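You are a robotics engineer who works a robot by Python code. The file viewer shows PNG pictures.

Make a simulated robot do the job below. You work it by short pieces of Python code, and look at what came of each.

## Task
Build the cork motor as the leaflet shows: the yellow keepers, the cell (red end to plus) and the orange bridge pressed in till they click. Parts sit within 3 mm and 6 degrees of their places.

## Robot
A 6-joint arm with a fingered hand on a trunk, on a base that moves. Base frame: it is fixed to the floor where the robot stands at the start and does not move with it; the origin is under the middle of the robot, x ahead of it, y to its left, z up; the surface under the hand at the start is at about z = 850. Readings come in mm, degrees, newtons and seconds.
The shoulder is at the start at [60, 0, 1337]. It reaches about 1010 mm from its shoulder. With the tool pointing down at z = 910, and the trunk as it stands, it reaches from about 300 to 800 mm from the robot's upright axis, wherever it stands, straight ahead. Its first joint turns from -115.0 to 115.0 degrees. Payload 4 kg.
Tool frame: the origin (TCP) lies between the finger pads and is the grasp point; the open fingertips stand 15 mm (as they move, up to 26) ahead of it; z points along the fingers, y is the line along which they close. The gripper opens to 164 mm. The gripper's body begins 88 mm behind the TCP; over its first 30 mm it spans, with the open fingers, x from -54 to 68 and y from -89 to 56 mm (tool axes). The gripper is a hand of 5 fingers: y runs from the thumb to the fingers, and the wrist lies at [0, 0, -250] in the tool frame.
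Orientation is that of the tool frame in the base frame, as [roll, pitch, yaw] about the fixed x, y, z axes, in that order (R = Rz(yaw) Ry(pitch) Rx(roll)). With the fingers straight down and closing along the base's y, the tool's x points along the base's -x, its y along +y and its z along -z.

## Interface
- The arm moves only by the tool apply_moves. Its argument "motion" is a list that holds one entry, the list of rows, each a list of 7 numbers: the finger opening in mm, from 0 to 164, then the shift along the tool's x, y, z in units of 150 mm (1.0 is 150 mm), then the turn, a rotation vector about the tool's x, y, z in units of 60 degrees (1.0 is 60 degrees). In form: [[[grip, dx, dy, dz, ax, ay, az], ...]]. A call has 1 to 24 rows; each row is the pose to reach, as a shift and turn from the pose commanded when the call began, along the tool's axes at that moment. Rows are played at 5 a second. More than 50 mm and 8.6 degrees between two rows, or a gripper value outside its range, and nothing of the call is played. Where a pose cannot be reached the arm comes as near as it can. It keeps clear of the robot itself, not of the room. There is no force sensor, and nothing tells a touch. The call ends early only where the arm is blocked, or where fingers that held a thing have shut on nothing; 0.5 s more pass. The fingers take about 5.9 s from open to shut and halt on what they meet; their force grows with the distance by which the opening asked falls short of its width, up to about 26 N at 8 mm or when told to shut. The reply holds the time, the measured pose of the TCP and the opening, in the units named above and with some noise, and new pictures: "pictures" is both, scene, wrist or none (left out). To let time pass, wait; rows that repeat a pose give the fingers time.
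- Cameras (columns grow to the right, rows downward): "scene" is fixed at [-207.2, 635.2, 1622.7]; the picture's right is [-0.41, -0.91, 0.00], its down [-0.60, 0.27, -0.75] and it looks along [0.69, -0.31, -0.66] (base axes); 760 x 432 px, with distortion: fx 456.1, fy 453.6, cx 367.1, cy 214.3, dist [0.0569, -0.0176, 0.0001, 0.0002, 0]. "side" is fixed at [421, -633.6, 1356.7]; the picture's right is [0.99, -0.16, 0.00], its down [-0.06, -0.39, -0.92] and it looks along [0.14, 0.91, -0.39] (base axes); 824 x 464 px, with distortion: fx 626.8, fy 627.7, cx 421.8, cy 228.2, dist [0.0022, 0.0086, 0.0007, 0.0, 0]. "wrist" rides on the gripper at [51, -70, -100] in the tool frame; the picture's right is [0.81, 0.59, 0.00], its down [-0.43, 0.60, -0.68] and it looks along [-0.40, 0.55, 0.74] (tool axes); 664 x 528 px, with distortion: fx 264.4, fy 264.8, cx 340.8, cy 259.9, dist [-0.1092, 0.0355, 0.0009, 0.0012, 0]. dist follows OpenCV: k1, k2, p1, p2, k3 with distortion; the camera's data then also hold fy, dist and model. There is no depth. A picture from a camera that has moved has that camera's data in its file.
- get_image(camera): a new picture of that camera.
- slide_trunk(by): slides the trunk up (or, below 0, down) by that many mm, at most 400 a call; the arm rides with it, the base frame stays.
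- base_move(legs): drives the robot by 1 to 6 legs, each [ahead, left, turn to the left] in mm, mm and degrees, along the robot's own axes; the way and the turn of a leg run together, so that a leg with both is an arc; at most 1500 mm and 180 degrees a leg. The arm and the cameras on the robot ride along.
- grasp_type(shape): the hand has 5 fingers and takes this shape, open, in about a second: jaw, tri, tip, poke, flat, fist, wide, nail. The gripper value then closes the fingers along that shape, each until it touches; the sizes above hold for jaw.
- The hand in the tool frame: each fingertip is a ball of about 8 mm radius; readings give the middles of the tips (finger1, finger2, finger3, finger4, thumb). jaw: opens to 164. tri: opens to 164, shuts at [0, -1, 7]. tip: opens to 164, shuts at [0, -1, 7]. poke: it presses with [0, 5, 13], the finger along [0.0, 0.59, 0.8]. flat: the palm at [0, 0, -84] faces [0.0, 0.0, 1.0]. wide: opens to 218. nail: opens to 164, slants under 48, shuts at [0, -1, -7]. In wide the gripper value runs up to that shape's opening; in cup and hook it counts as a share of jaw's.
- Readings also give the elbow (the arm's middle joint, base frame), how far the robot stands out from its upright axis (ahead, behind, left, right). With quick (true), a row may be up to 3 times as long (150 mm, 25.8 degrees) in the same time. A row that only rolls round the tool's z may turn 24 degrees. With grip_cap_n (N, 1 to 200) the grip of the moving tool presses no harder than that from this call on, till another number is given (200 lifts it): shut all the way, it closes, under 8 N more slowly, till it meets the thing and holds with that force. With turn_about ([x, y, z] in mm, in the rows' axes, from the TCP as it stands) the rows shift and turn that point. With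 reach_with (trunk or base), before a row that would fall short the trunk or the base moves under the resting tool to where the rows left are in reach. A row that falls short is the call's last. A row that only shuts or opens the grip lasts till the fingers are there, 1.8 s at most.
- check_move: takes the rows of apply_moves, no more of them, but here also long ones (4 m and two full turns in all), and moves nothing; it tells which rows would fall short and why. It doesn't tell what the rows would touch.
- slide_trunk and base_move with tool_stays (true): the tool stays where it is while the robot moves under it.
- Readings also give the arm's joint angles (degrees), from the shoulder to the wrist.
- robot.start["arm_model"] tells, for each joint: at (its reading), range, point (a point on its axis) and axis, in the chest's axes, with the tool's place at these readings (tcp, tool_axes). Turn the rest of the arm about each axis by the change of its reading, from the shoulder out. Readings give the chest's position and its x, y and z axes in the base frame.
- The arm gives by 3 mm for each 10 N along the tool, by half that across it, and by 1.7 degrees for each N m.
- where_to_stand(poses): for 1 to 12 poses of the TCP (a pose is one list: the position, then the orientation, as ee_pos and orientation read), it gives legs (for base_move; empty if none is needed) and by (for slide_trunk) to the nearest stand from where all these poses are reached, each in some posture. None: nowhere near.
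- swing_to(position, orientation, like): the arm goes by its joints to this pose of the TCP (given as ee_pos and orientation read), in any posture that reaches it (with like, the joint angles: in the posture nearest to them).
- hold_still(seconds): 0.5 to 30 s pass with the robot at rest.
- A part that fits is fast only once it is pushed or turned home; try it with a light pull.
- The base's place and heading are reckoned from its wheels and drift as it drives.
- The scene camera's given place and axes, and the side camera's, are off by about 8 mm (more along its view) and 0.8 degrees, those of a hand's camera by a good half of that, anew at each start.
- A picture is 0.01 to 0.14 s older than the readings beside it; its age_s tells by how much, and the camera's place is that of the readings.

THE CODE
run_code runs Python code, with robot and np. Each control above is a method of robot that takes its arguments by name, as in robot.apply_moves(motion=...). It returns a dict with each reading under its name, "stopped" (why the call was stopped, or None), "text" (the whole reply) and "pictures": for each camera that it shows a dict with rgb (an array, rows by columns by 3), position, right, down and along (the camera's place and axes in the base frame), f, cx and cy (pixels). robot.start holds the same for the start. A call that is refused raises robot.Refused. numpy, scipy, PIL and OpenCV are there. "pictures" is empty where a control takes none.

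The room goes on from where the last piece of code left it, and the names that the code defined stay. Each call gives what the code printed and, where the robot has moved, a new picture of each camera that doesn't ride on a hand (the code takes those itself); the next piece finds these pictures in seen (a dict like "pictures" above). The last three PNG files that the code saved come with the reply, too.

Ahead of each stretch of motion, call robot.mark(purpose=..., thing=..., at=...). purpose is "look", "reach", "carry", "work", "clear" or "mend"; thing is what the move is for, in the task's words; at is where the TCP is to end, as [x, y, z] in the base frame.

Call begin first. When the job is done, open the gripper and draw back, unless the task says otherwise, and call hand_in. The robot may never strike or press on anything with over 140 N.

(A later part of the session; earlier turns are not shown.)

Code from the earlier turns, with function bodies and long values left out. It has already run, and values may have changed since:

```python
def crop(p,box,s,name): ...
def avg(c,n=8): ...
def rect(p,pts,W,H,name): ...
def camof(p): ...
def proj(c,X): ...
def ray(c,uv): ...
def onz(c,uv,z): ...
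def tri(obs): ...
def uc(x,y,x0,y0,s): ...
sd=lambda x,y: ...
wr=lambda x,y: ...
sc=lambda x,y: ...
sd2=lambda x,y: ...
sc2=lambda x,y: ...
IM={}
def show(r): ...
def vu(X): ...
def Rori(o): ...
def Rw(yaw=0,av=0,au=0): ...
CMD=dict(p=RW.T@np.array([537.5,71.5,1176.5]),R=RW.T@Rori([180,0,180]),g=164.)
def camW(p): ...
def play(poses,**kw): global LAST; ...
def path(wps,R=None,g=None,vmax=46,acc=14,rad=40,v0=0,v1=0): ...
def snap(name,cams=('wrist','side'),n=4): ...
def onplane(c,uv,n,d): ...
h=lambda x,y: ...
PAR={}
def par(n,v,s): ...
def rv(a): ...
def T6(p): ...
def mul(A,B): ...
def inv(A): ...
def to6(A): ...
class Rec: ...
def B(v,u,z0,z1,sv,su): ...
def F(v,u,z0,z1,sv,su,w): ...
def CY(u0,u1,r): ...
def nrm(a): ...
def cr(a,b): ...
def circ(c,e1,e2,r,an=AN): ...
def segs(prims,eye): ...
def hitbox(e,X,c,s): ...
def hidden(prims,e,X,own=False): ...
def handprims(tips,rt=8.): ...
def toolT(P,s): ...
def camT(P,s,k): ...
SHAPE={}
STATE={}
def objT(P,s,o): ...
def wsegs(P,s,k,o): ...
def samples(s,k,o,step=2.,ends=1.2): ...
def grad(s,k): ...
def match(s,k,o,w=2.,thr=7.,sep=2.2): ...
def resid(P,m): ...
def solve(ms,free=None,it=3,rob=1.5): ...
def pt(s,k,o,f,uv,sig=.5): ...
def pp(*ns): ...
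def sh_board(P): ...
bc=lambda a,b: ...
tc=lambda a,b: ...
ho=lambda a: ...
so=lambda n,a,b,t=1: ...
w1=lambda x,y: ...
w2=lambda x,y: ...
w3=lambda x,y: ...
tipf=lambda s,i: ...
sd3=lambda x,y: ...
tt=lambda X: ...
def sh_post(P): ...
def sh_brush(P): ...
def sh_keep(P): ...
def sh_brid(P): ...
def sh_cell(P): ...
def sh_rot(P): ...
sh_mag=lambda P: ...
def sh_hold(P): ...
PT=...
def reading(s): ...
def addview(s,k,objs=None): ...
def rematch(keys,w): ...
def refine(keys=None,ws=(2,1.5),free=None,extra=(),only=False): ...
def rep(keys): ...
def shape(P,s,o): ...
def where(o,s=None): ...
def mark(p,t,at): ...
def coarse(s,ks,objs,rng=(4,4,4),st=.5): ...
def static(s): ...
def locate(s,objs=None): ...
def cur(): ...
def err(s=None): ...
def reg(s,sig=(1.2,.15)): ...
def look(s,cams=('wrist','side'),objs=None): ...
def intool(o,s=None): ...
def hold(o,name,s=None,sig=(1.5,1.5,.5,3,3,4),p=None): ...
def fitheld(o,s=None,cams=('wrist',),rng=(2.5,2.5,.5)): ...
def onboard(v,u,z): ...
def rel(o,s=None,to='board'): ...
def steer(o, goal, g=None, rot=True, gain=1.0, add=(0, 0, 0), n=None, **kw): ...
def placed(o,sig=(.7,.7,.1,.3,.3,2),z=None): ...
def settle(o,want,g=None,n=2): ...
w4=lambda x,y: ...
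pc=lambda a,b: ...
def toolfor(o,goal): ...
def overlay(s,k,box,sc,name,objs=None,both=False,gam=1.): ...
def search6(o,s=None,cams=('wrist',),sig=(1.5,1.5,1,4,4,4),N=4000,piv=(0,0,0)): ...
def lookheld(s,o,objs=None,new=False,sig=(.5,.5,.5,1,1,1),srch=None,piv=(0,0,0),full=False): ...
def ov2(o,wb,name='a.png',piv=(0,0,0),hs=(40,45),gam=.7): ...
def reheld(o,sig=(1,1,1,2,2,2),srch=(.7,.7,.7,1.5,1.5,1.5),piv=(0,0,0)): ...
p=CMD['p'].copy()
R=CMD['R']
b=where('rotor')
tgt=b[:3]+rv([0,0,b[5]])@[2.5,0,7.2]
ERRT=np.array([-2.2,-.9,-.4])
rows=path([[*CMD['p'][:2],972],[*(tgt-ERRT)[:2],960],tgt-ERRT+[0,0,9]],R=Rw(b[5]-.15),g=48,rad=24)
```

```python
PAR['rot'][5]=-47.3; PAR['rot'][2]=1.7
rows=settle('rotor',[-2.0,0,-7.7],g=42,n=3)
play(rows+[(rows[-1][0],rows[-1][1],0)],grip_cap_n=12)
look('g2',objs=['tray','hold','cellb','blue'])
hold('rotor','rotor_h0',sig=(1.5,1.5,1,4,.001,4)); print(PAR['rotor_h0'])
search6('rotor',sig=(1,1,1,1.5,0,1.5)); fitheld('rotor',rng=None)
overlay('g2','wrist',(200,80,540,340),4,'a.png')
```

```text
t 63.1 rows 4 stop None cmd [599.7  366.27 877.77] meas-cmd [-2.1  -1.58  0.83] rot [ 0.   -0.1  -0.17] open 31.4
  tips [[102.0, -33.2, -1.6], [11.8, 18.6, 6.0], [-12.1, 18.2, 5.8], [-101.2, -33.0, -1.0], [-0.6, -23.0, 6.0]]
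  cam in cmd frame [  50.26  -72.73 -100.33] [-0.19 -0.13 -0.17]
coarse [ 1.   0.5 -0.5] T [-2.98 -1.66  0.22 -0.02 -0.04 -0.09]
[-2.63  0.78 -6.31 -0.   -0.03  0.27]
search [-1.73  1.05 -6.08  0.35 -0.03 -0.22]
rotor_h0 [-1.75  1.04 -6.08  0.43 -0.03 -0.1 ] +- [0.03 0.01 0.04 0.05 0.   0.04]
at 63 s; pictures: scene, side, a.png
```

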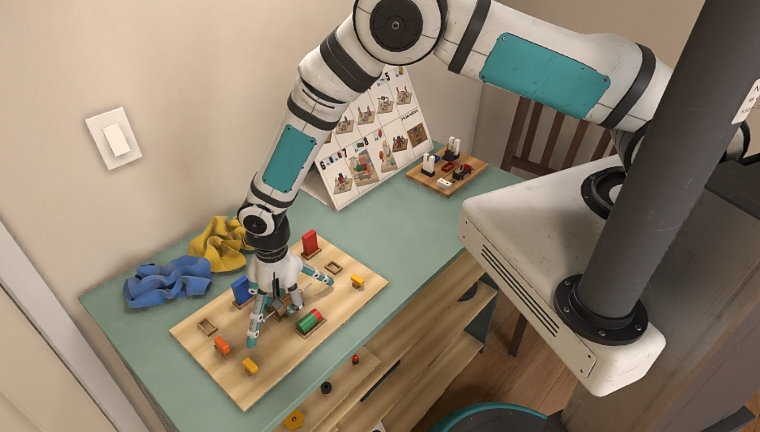

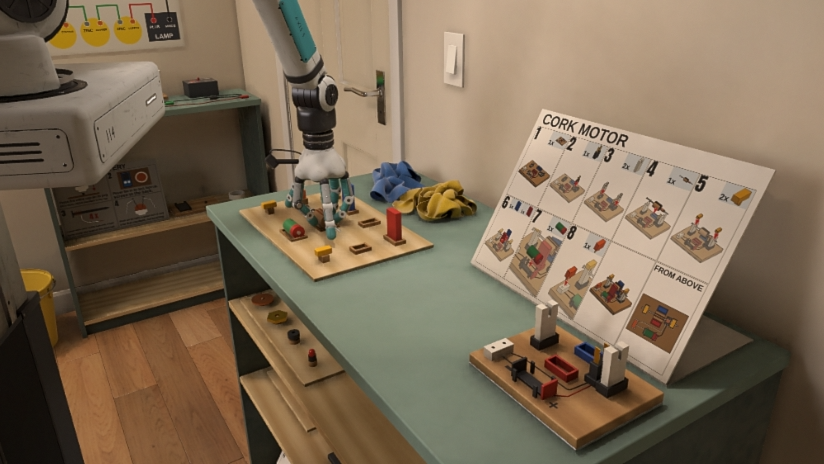

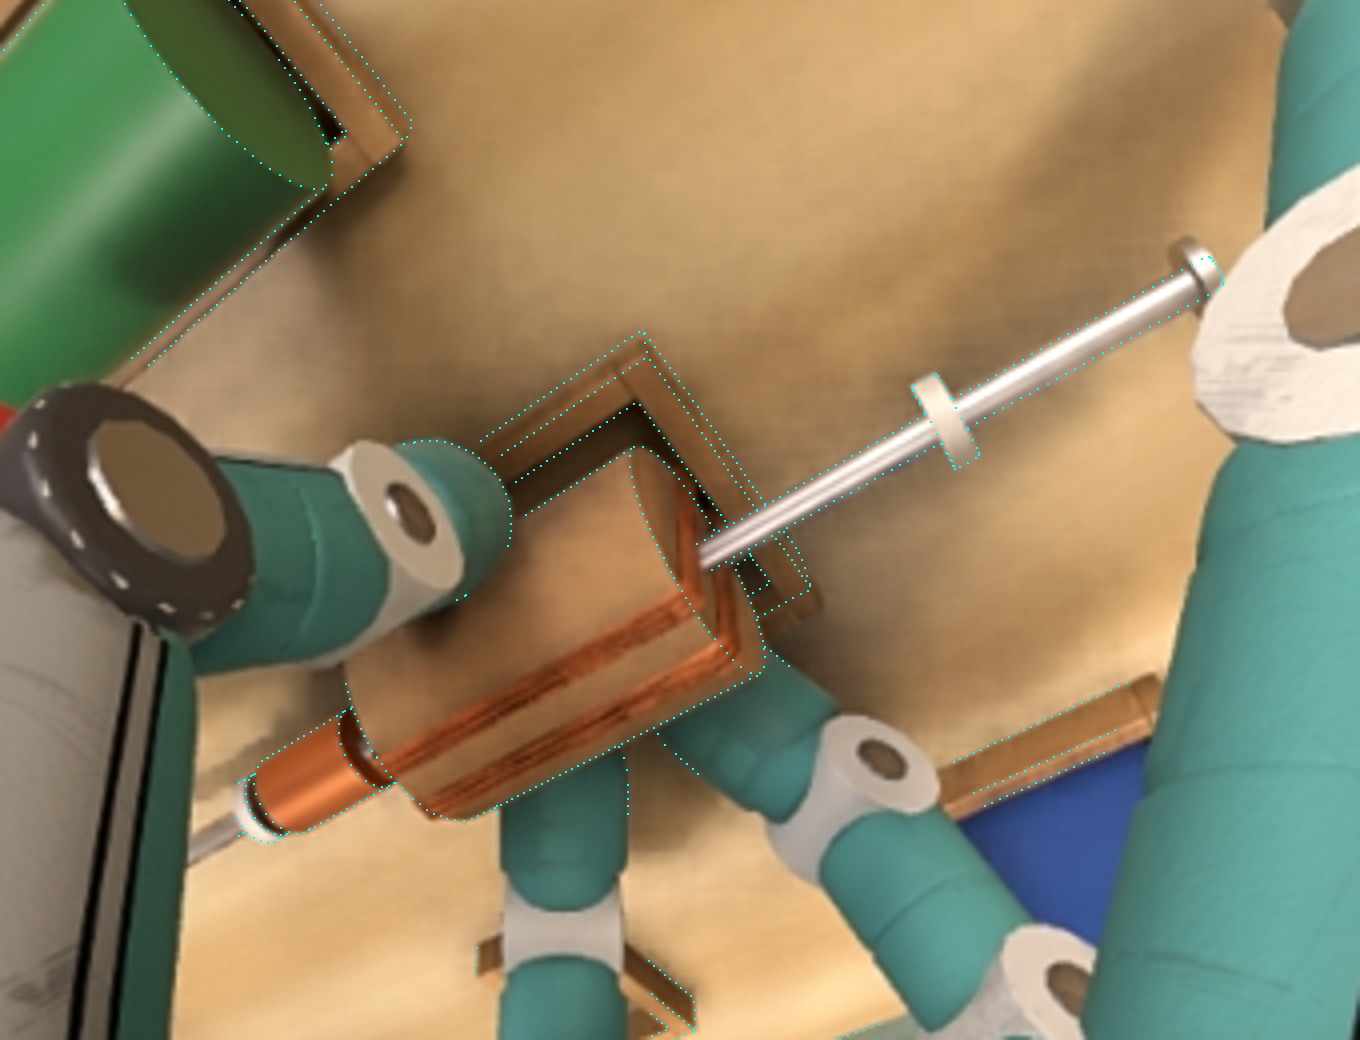

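```python
t,R=toolfor('rotor',[25.8,.1,72,0,0,0]); ERRB=np.array([-2.3,-.1,.6]); t=t-ERRB; print(t)
mark('carry','rotor',t-[0,0,24])
play(path([[*CMD['p'][:2],972],[*t[:2],972],t],R=rv([0,0,-.05])@R,rad=24))
lookheld('h1','rotor',new=True,sig=(2,2,2,3,.001,3),srch=(.7,.7,.7,1.5,0,1),full=True); pp('rot',STATE['postR'][1],STATE['postL'][1])
overlay('h1','wrist',(200,80,540,340),4,'a.png'); overlay('h1','side',(500,270,680,410),8,'b.png')
```

```text
[ 675.44 -275.4   944.58]
t 67.7 rows 20 stop None cmd [ 675.44 -275.4   944.58] meas-cmd [-1.14 -1.26  2.92] rot [-0.02 -0.05  0.29] open 30.1
  tips [[89.1, -28.8, 5.2], [12.7, 17.0, 6.2], [-12.3, 16.7, 5.4], [-89.2, -28.3, 5.1], [-0.4, -23.4, 7.1]]
  cam in cmd frame [  49.69  -71.15 -103.19] [-0.08 -0.02 -0.29]
coarse [-1.5  0.5 -1.5] T [-0.69 -0.97  2.23  0.16 -0.    0.16]
search [-2.5   1.02 -6.16  1.37 -0.03 -0.72]
rotor_h1 [-2.51  0.94 -6.33  1.42 -0.03 -0.48] +- [0.04 0.02 0.05 0.06 0.   0.05]
ON BOARD [26.64 -0.7  73.53  1.04  0.04 -0.18] err [-0.67 -0.77  2.42  0.02  0.03  0.15]
('h1', 'wrist', 'postR') 19 0.21; ('h1', 'wrist', 'rotor') 209 0.13; ('h1', 'wrist', 'board') 736 0.11; ('h1', 'wrist', 'hand') 44 0.25; ('h1', 'wrist', 'postL') 122 0.18; ('h1', 'side', 'rotor') 73 0.13; 
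rot [ 14.94  42.16   1.22   5.93 -30.99 -47.5    4.96  51.51   2.79 -82.83  80.43] +- [0.02 0.04 0.02 0.01 0.02 0.07 0.01 0.03 0.02 0.07 0.06]
postR_Pd4 [ 25.55 -59.69   0.02   0.13   0.04  -0.29] +- [0.21 0.2  0.08 0.21 0.21 0.34]
postL_Pf5 [26.29 60.11 -0.06 -0.28 -0.17 -0.09] +- [0.21 0.09 0.09 0.09 0.2  0.16]
at 68 s; pictures: scene, side, a.png, b.png
```

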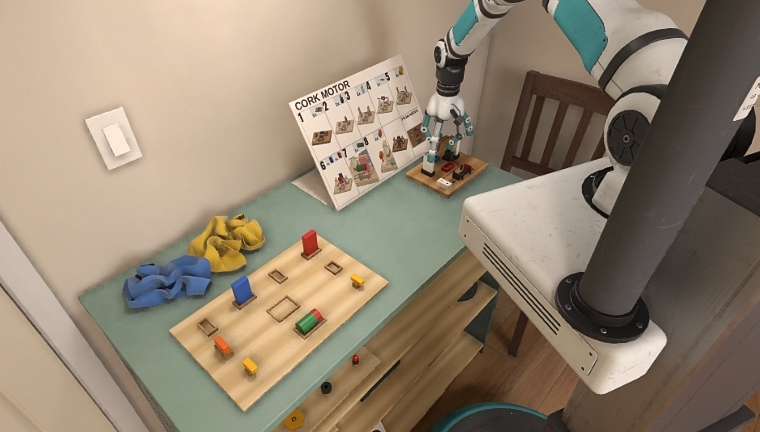

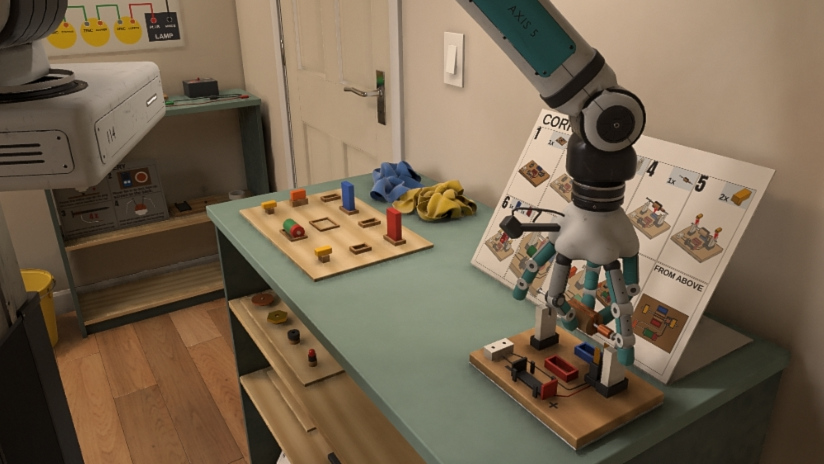

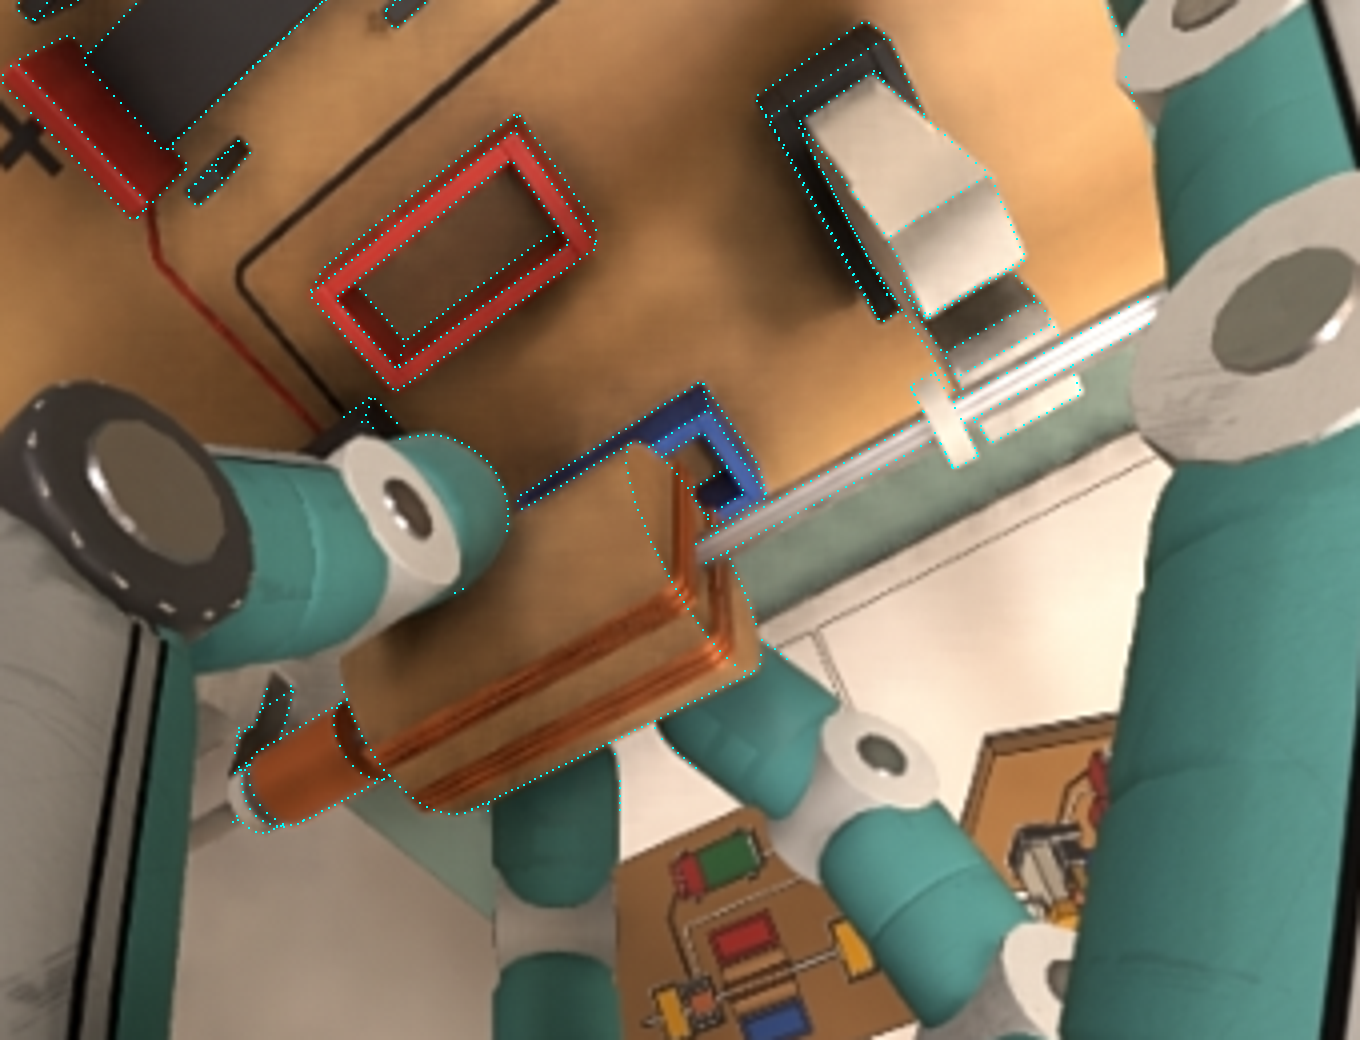

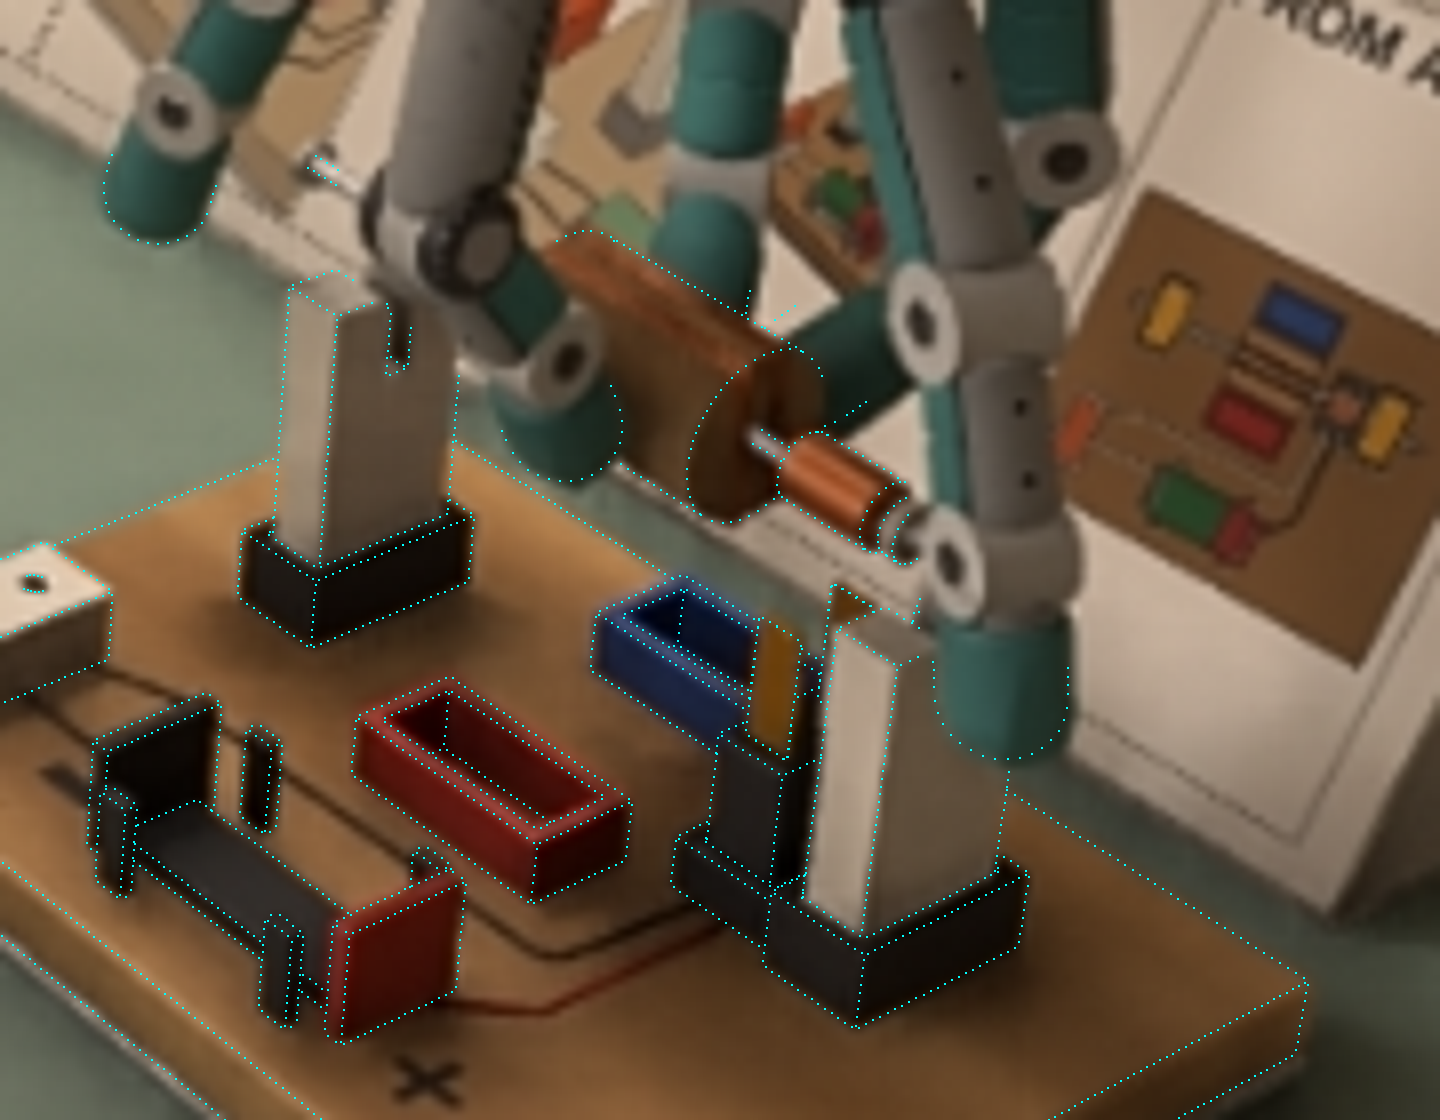

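```python
steer('rotor',[25.8,.25,66,0,0,-.24],rot=(1,0,1),n=3,add=(.7,-.25,.8))
lookheld('h2','rotor',new=True,sig=(1,1,1,1,.001,1))
```

```text
step [-0.85  1.06 -7.51]
t 68.8 rows 3 stop None cmd [ 675.29 -274.6   937.87] meas-cmd [-1.91 -0.92  0.23] rot [-0.39  0.13  0.35] open 30.2
  tips [[89.1, -28.8, 5.2], [12.7, 17.0, 6.2], [-13.0, 17.4, 5.9], [-89.2, -28.3, 5.1], [-0.5, -22.6, 5.5]]
  cam in cmd frame [  50.62  -71.14 -100.94] [ 0.17 -0.51 -0.39]
coarse [ 0.   1.  -0.5] T [-1.64 -1.21  1.03 -0.35  0.23  0.21]
rotor_h2 [-2.48  0.98 -6.55  1.33 -0.03 -0.34] +- [0.03 0.01 0.04 0.06 0.   0.04]
ON BOARD [25.55 -0.4  65.24 -0.5   0.25 -0.12] err [-1.65 -1.19  1.05 -0.37  0.23  0.21]
('h2', 'wrist', 'postR') 32 0.14; ('h2', 'wrist', 'rotor') 212 0.15; ('h2', 'wrist', 'board') 753 0.13; ('h2', 'wrist', 'hand') 46 0.23; ('h2', 'wrist', 'postL') 101 0.22; ('h2', 'side', 'rotor') 71 0.12;
at 69 s; pictures: scene, side
```

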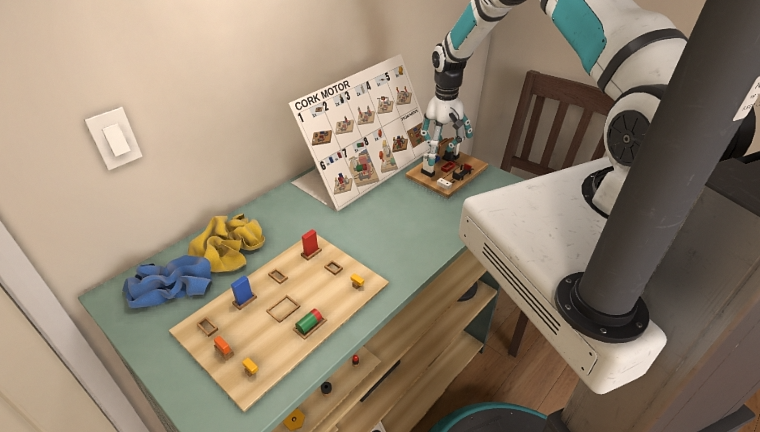

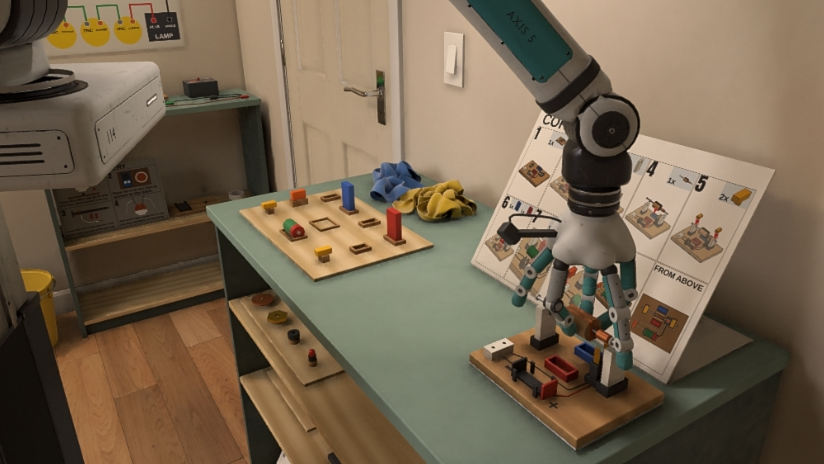

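```python
steer('rotor',[25.8,.1,48.4,0,0,-.24],rot=(.5,0,0),n=5,add=(.1,-.1,.1))
lookheld('h3','rotor',new=True,sig=(1,1,1,1,.001,1))
overlay('h3','wrist',(200,80,540,340),4,'a.png'); overlay('h3','side',(510,280,660,410),7,'b.png')
```

```text
step [  0.24   0.49 -16.85]
t 70.1 rows 5 stop None cmd [ 675.63 -274.2   921.12] meas-cmd [-0.19 -1.32 -0.42] rot [-0.24 -0.06  0.36] open 30.2
  tips [[89.1, -28.8, 5.2], [12.7, 17.0, 6.2], [-13.0, 17.4, 5.9], [-89.2, -28.3, 5.1], [-0.5, -22.6, 5.5]]
  cam in cmd frame [  49.36  -71.72 -100.83] [-0.16 -0.29 -0.3 ]
coarse [-0.5  0.5  0. ] T [-1.2  -0.98  0.19 -0.24  0.01  0.25]
rotor_h3 [-2.54  1.   -6.3   1.4  -0.03 -0.31] +- [0.03 0.02 0.05 0.06 0.   0.05]
ON BOARD [26.32  0.24 47.92 -0.07  0.   -0.06] err [-1.21 -0.97  0.23 -0.25 -0.01  0.25]
('h3', 'wrist', 'postR') 24 0.45; ('h3', 'wrist', 'rotor') 205 0.17; ('h3', 'wrist', 'brushb') 33 0.32; ('h3', 'wrist', 'board') 786 0.15; ('h3', 'wrist', 'hand') 46 0.23; ('h3', 'wrist', 'postL') 139 0.13; ('h3', 'side', 'rotor') 51 0.13;
at 70 s; pictures: scene, side, a.png, b.png
```

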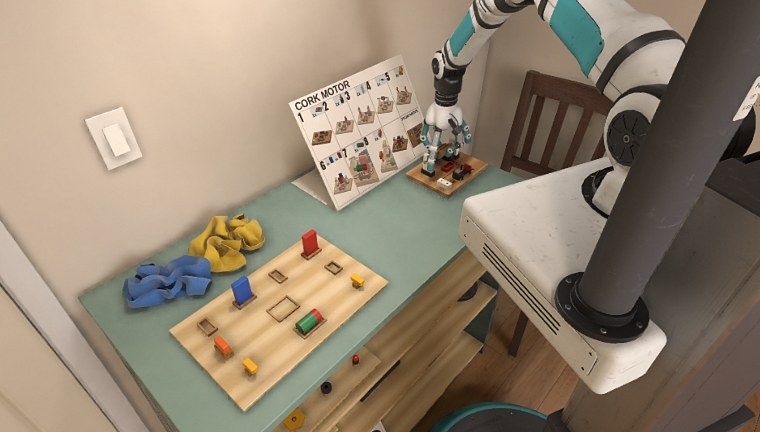

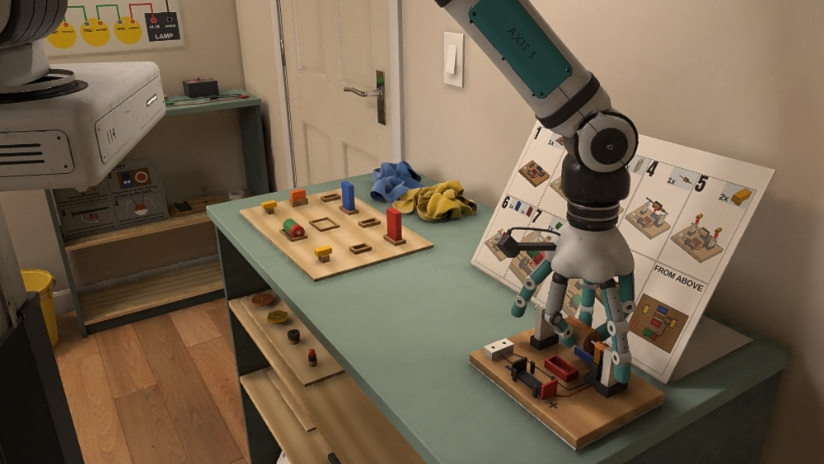

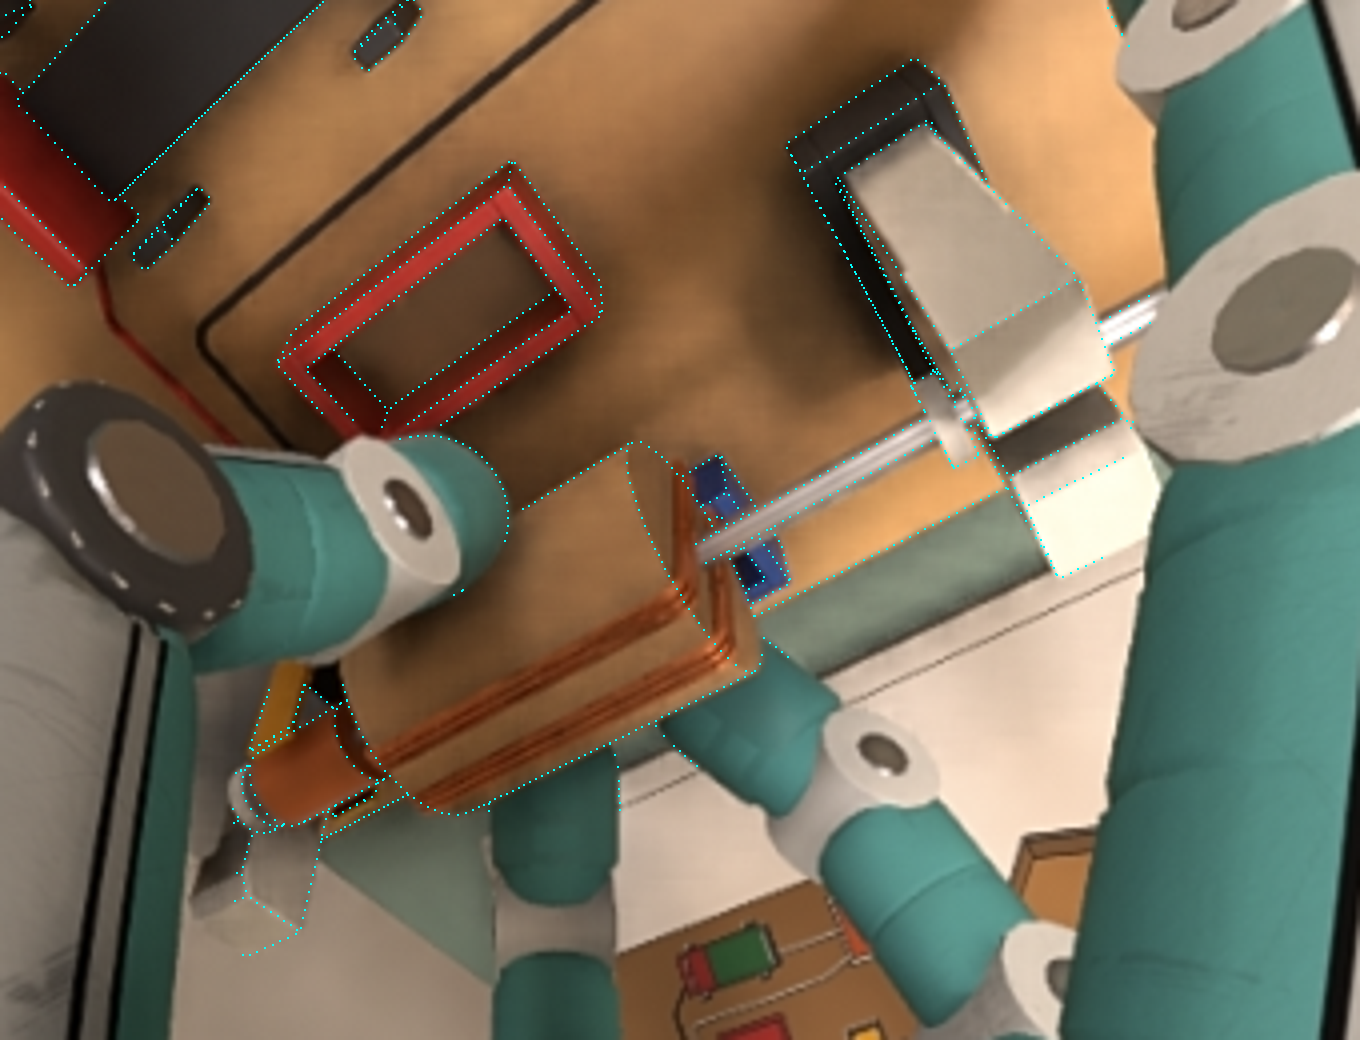

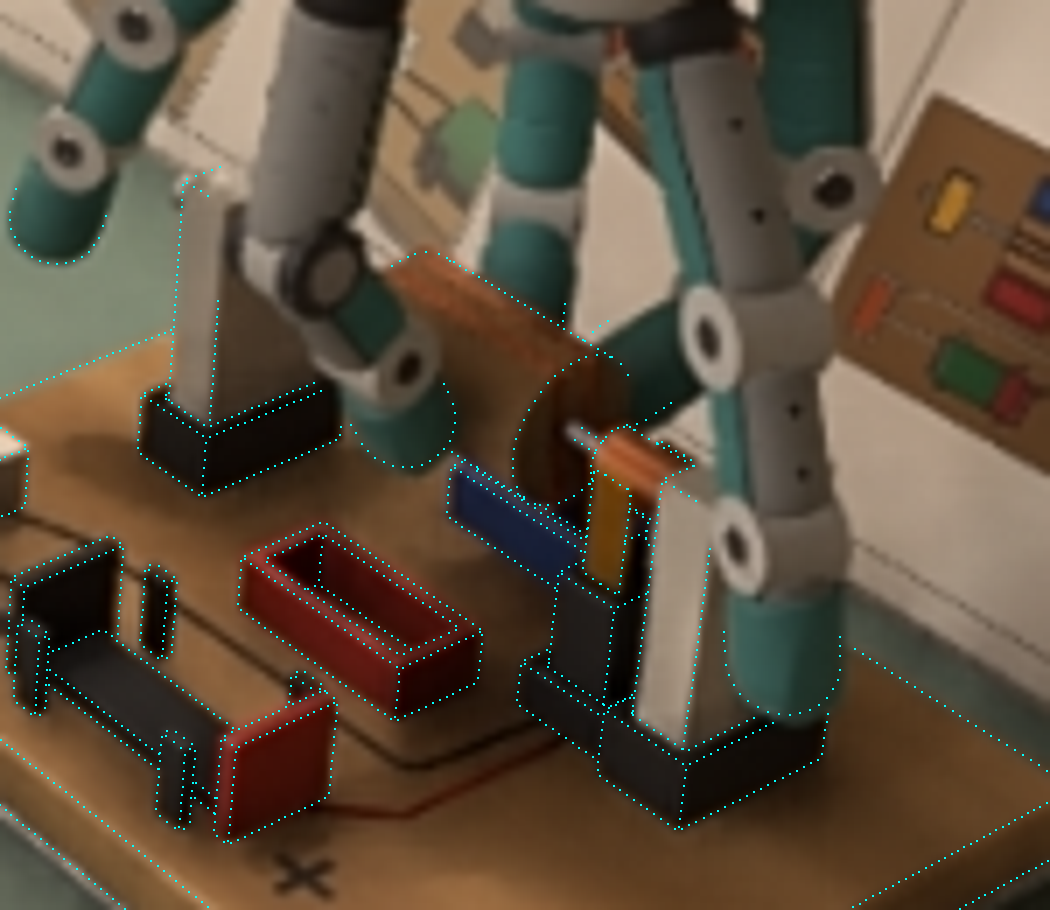

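```python
cs,cc=camT(PAR,'s1','side'),camT(PAR,'s1','scene')
LF=[]
for a,b,w in zip([[542,109],[775.5,170],[666.5,385],[470.5,263]],[[289,102],[401,54],[433,150],[337.5,210.5]],[None,[('s1',h(115,699))],[('start',wr(197,828)),('b1',uc(728,990,200,60,4.5))],[('s1',w1(1133,1205))]]):
    X,e=tri([(cs,a),(cc,b)]+[(camT(PAR,s,'wrist'),q) for s,q in (w or [])]); LF.append(X); print(X,e)
LF=np.array(LF); LN=np.linalg.svd(LF-LF.mean(0))[2][2]; LN*=-np.sign(LN[0]); print(LN,(LF-LF.mean(0))@LN)
def tipsfor(g,spare):
    R=g/2+8; sp=[(114,-37,-11),(102,-33,-2),(88,-29,5.5)][spare]
    return [sp,(R*.588,R*.809,7),(-R*.588,R*.809,7),(-sp[0],sp[1],sp[2]),(0,-R,7)]
def sdist(p,X):
    if p[0] in('box','obox','frame'): q=np.abs(X-p[1])-p[2]/2; return np.linalg.norm(np.maximum(q,0),axis=1)+np.minimum(q.max(1),0)
    if p[0]=='cyl':
        a,b,r=p[1:4]; L=np.linalg.norm(b-a); ax=(b-a)/L; z=(X-a)@ax; q=np.c_[np.linalg.norm(X-a-np.outer(z,ax),axis=1)-r,np.abs(z-L/2)-L/2]; return np.linalg.norm(np.maximum(q,0),axis=1)+np.minimum(q.max(1),0)
    return np.full(len(X),1e3)
def clear(poses,skip=(),spares=(0,1,2),state=None,top=5,tips=None):
    IM['_']=dict(state=state or dict(STATE)); out={}
    try:
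      for p,R,g in poses:
        for sp in spares:
            hp=handprims(tips or tipsfor(g,sp),8.5); X=np.array([c[1]+(c[2]-c[1])*f for c in hp for f in np.linspace(0,1,8)])@R.T+p; rr=np.repeat([c[3] for c in hp],8)
            D={'leaflet':np.where((X[:,1]<LF[3,1]+10)&(X[:,1]>LF[2,1]-10),(X-LF.mean(0))@LN,1e3),'table':X[:,2]-853}
            for o,(f,n) in IM['_']['state'].items():
                if o in skip or f=='tool': continue
                Ro,to=objT(PAR,'_',o); Y=(X-to)@Ro; D[o]=np.min([sdist(q,Y) for q in SHAPE[o](PAR)],axis=0)
            for o,d in D.items():
                d=d-rr; j=d.argmin()
                if o not in out or d[j]<out[o][0]: out[o]=(round(float(d[j]),1),['f1','f2','f3','f4','th'][j//24],int(j%24//8))
    finally: del IM['_']
    return sorted(out.items(),key=lambda x:x[1][0])[:top]
placed('rotor',sig=(.7,.7,.5,.3,.001,.5))
R203=Rw(90.7,0,-7)
for u_ in(-60,60): print(clear([(onboard(25.7,u_+1.5,66.8)-R203@[0,0,6.5],R203,g) for g in(14,30)]))
for o in('kR','kL'): b=where(o); print(b,clear([(b[:3]+[0,1.5,4.9]-R203@[0,0,6.5],R203,g) for g in(14,30)],skip=[o]))
pp('keep','h_kR','h_kL')
```

```text
[ 898.8    65.76 1114.57] [[0.2, -0.4], [0.1, 0.3]]
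[ 901.69 -352.54 1113.26] [[-1.1, 0.6], [-0.4, -0.5], [-0.9, -0.7]]
[ 755.48 -353.77  848.4 ] [[-0.3, 1.7], [0.0, -1.3], [0.4, -0.3], [1.6, -1.4]]
[749.43  65.34 854.1 ] [[-0.3, -0.6], [-0.2, 0.1], [-0.4, -0.4]]
[-0.87 -0.01  0.49] [-1.23  1.22 -1.22  1.23]
[('postR', (-0.2, 'f2', 2)), ('rotor', (5.1, 'f2', 2)), ('brushb', (5.8, 'f2', 2)), ('leaflet', (34.5, 'f4', 2)), ('board', (43.2, 'f2', 2))]
[('postL', (-0.4, 'f2', 2)), ('rotor', (5.6, 'th', 2)), ('leaflet', (23.1, 'f4', 2)), ('board', (28.5, 'f1', 2)), ('brushb', (59.1, 'th', 1))]
[528.87 213.43 871.22  -0.02  -0.06   1.79] [('hold', (-1.8, 'f2', 2)), ('table', (4.9, 'f1', 2)), ('tray', (8.5, 'f2', 2)), ('red', (30.3, 'f4', 2)), ('cellb', (72.8, 'f2', 1))]
[525.45 494.03 871.52  -0.02  -0.07   2.01] [('hold', (-1.6, 'f2', 2)), ('table', (5.2, 'f1', 2)), ('tray', (8.9, 'f2', 2)), ('bridge', (23.3, 'f4', 2)), ('blue', (38.0, 'f4', 2))]
keep [29.62 13.76  9.54  3.5  12.    9.  ] +- [0.04 0.05 0.09 1.   2.   2.  ]
h_kR [ -79.19 -140.55   13.57   19.72   12.47] +- [0.06 0.11 0.04 0.15 0.06]
h_kL [-74.04 141.75  13.56  19.75  11.96] +- [0.31 0.5  0.51 1.06 0.67]
at 70 s; pictures: none, as the robot has not moved
```

```python
b=where('kR'); tgt=b[:3]+[0,1.5,11.7]; ERRT=np.array([-2,-1,.3])
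rows=path([[*CMD['p'][:2],975],[*(tgt-ERRT)[:2],950],tgt-ERRT+[0,0,9]],R=Rw(90+b[5]-.15),g=32,rad=22)
rows=[(p,R,44 if i<3 else g) for i,(p,R,g) in enumerate(rows)]
print(len(rows),clear([(CMD['p'],CMD['R'],44)]+rows,spares=(0,1),top=8))
mark('clear','rotor',[*CMD['p'][:2],975])
play([(CMD['p'],CMD['R'],44)])
mark('reach','yellow keeper',tgt)
play(rows)
look('i1',('wrist','side','scene'),objs=['tray','hold','kR','red','cellb','blue'])
ONB=['board','brushb','postR','postL','rotor']
addview('i1','side',ONB+['hand']); addview('i1','scene',['hand']); refine([('i1','wrist'),('i1','side'),('i1','scene')],ws=(3,2,1.5,1.2),extra=PT)
pp('mount','keep',*[STATE[o][1] for o in ONB]); print(intool('kR'),err())
overlay('i1','wrist',(200,80,540,340),4,'a.png'); overlay('i1','side',(500,280,660,420),8,'b.png')
```

```text
17 [('rotor', (2.8, 'th', 2)), ('kR', (6.7, 'th', 2)), ('hold', (10.6, 'th', 2)), ('brushb', (18.8, 'f3', 2)), ('tray', (19.1, 'f3', 2)), ('postL', (22.7, 'f1', 1)), ('table', (23.1, 'f2', 2)), ('postR', (23.7, 'f4', 1))]
t 71.6 rows 1 stop None cmd [ 675.63 -274.2   921.12] meas-cmd [-0.59 -1.25  0.18] rot [-0.24 -0.06  0.36] open 44.3
  tips [[111.9, -36.4, -9.5], [17.2, 24.4, 6.0], [-18.3, 23.9, 6.6], [-110.9, -36.0, -9.1], [0.1, -30.5, 6.8]]
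t 75.4 rows 17 stop None cmd [530.87 215.93 891.62] meas-cmd [-2.12 -1.16  1.18] rot [-0.11  0.2   0.16] open 31.5
  tips [[113.3, -36.6, -11.2], [13.5, 18.6, 6.2], [-14.1, 18.7, 8.4], [-110.9, -36.0, -9.1], [0.3, -24.2, 7.5]]
  cam in cmd frame [  52.91  -71.   -103.48] [ 0.09  0.15 -0.14]
coarse [ 0.5  1.5 -0.5] T [-2.36 -2.59  1.14 -0.    0.3   0.15]
mount [-1.99  2.56  3.79 -0.3   0.36 -0.16] +- [0.1  0.11 0.12 0.04 0.03 0.03]
keep [29.58 13.73  9.58  3.5  12.    9.  ] +- [0.04 0.05 0.09 1.   2.   2.  ]
board [ 645.51 -274.84  867.11    0.05    0.01    0.73] +- [0.19 0.18 0.2  0.02 0.03 0.03]
brushb_Pb4 [ 25.25 -38.56  -0.07   0.11  -0.44   0.21] +- [0.08 0.07 0.07 0.09 0.11 0.11]
postR_Pd4 [ 25.46 -59.63   0.04   0.21   0.16  -0.2 ] +- [0.17 0.17 0.07 0.18 0.17 0.24]
postL_Pf5 [26.2  60.14 -0.03 -0.26 -0.12 -0.  ] +- [0.16 0.06 0.08 0.06 0.14 0.09]
rotor_Ph3 [25.94  0.31 47.83 -0.03  0.    0.27] +- [0.39 0.35 0.32 0.14 0.   0.16]
[ -0.17  -0.33 -21.35  -0.26  -0.22 -89.97] [-2.26 -2.23  0.91 -0.01  0.24  0.14]
at 75 s; pictures: scene, side, a.png, b.png
```

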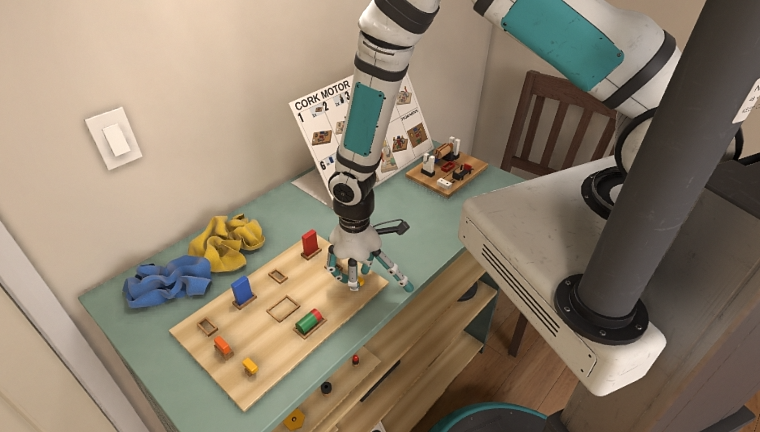

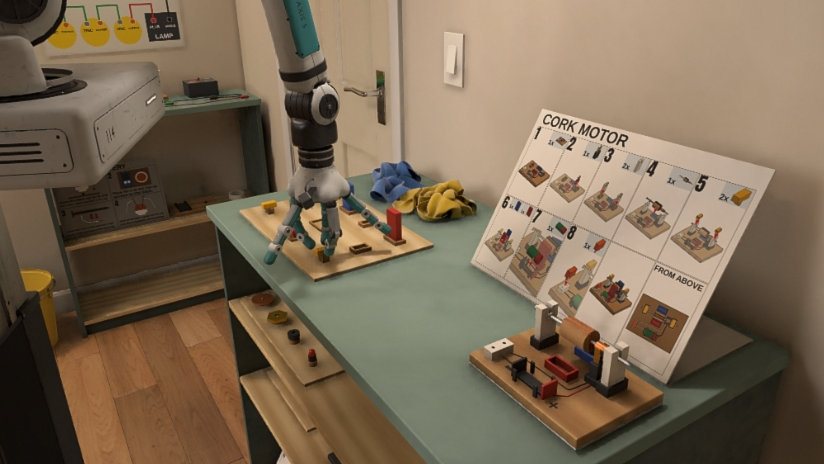

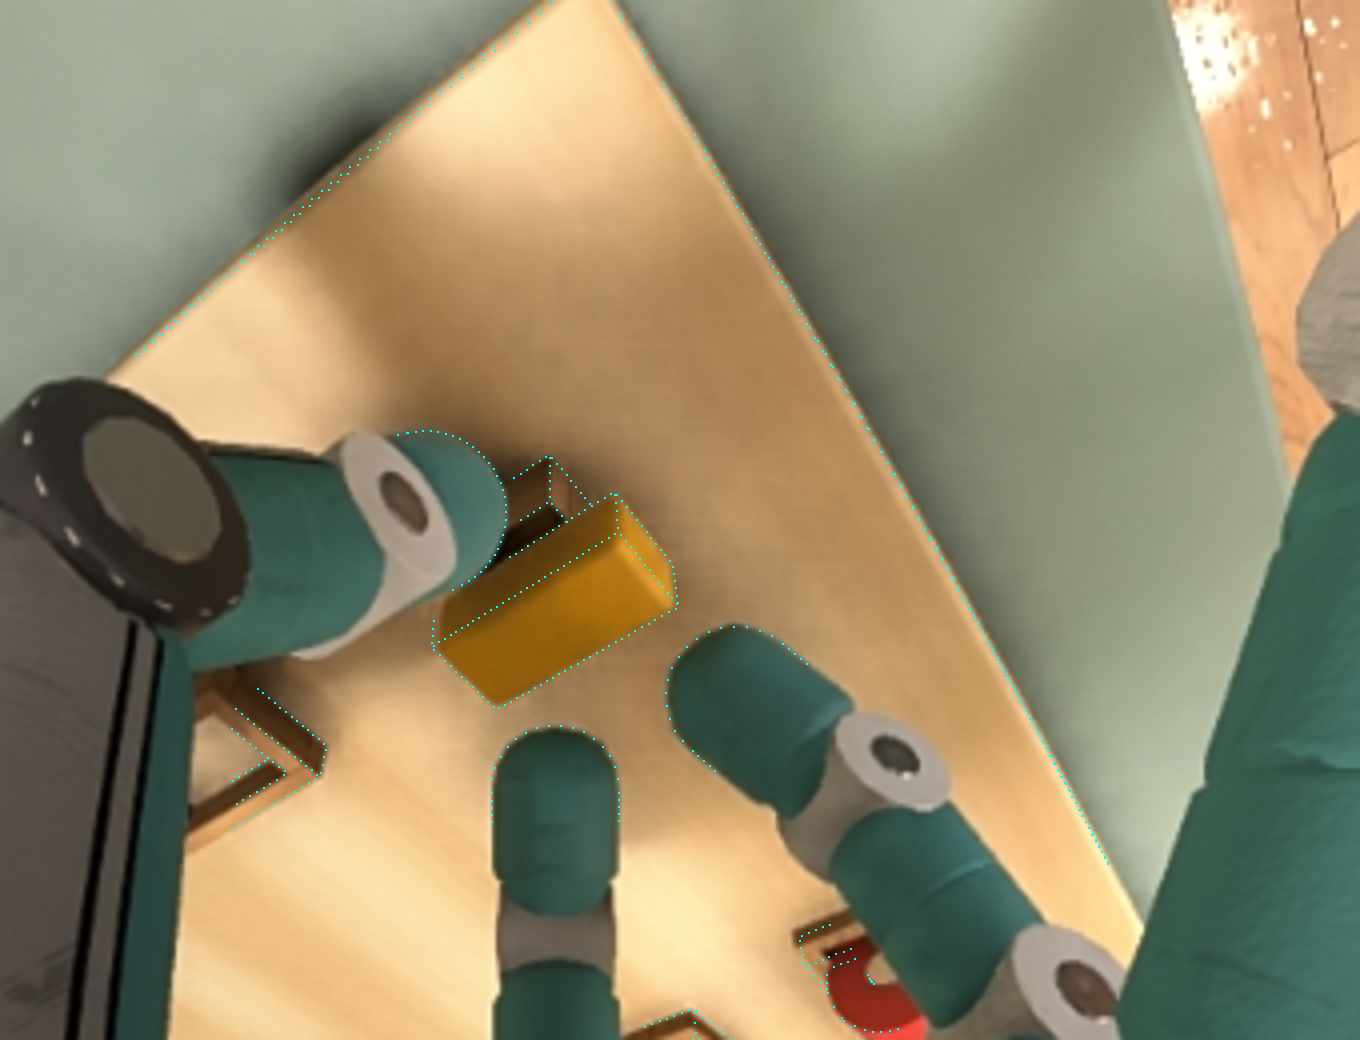

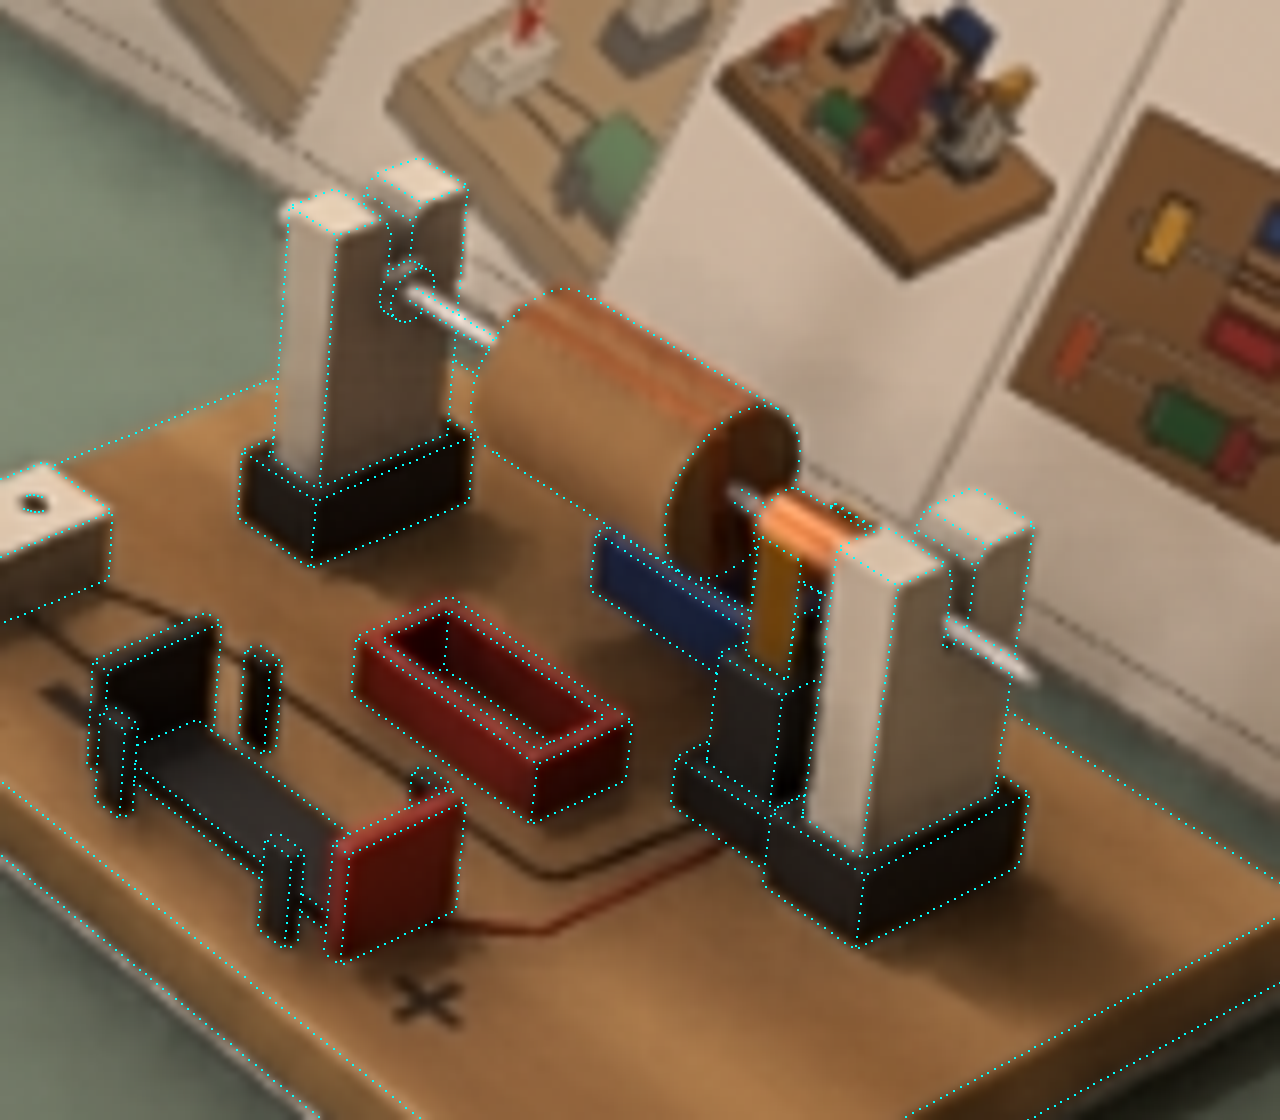

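```python
play(settle('kR',[-1.0,0,-11.9],g=24,n=3))
look('i2',objs=['tray','hold','kR','red','cellb','blue']); print(intool('kR'))
```

```text
t 76.5 rows 3 stop None cmd [531.13 216.77 882.17] meas-cmd [-3.9   0.06  0.63] rot [-0.11  0.4  -0.04] open 25.9
  tips [[108.7, -35.9, -8.4], [11.5, 15.2, 4.9], [-9.4, 14.7, 4.9], [-108.7, -34.6, -7.3], [0.4, -16.7, 5.0]]
  cam in cmd frame [  53.54  -69.7  -102.93] [ 0.08  0.16 -0.12]
coarse [ 1.   0.  -0.5] T [-2.95 -0.47  0.47  0.05  0.25  0.08]
[ -2.79  -0.64 -11.45  -0.32  -0.17 -89.91]
at 77 s; pictures: scene, side
```

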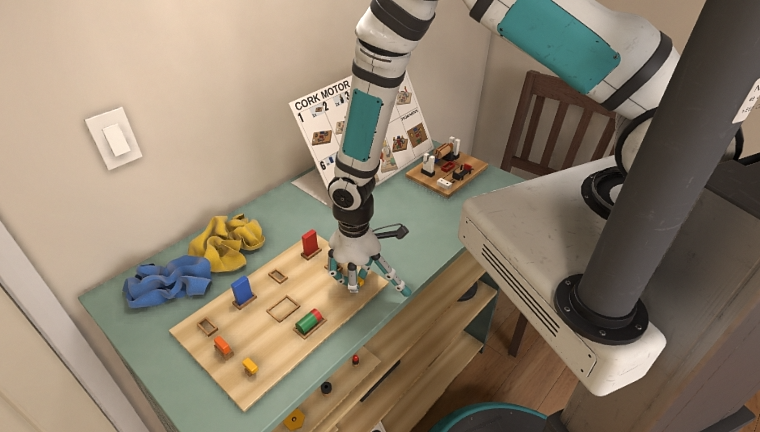

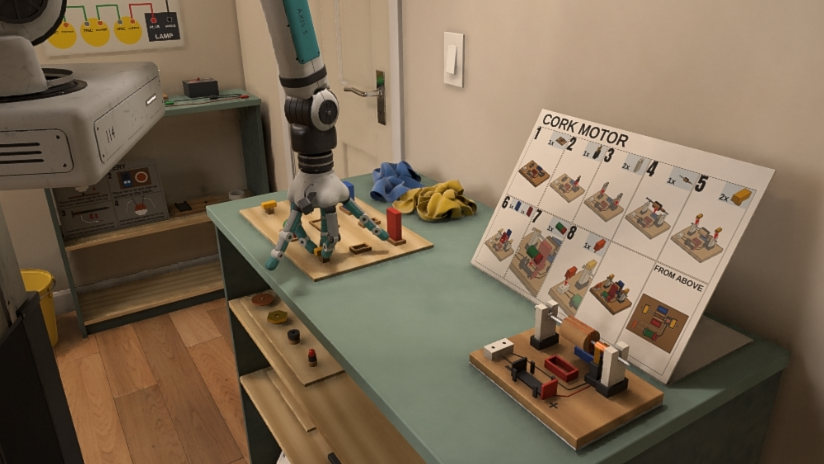

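```python
print(PAR['F_i2'].reshape(5,3)); rep([('i2','wrist')])
overlay('i2','wrist',(270,160,420,300),5,'a.png',both=True,gam=.7)
```

```text
[[ 0.2   0.   -0.1 ]
 [-0.83 -0.56 -0.01]
 [-1.07 -0.2  -0.37]
 [ 0.    0.    0.  ]
 [-0.53  0.28 -0.54]]
('i2', 'wrist', 'tray') 77 0.28; ('i2', 'wrist', 'hold') 167 0.17; ('i2', 'wrist', 'kR') 31 0.57; ('i2', 'wrist', 'cellb') 12 0.14; ('i2', 'wrist', 'hand') 38 0.22;
at 77 s; pictures: a.png
```

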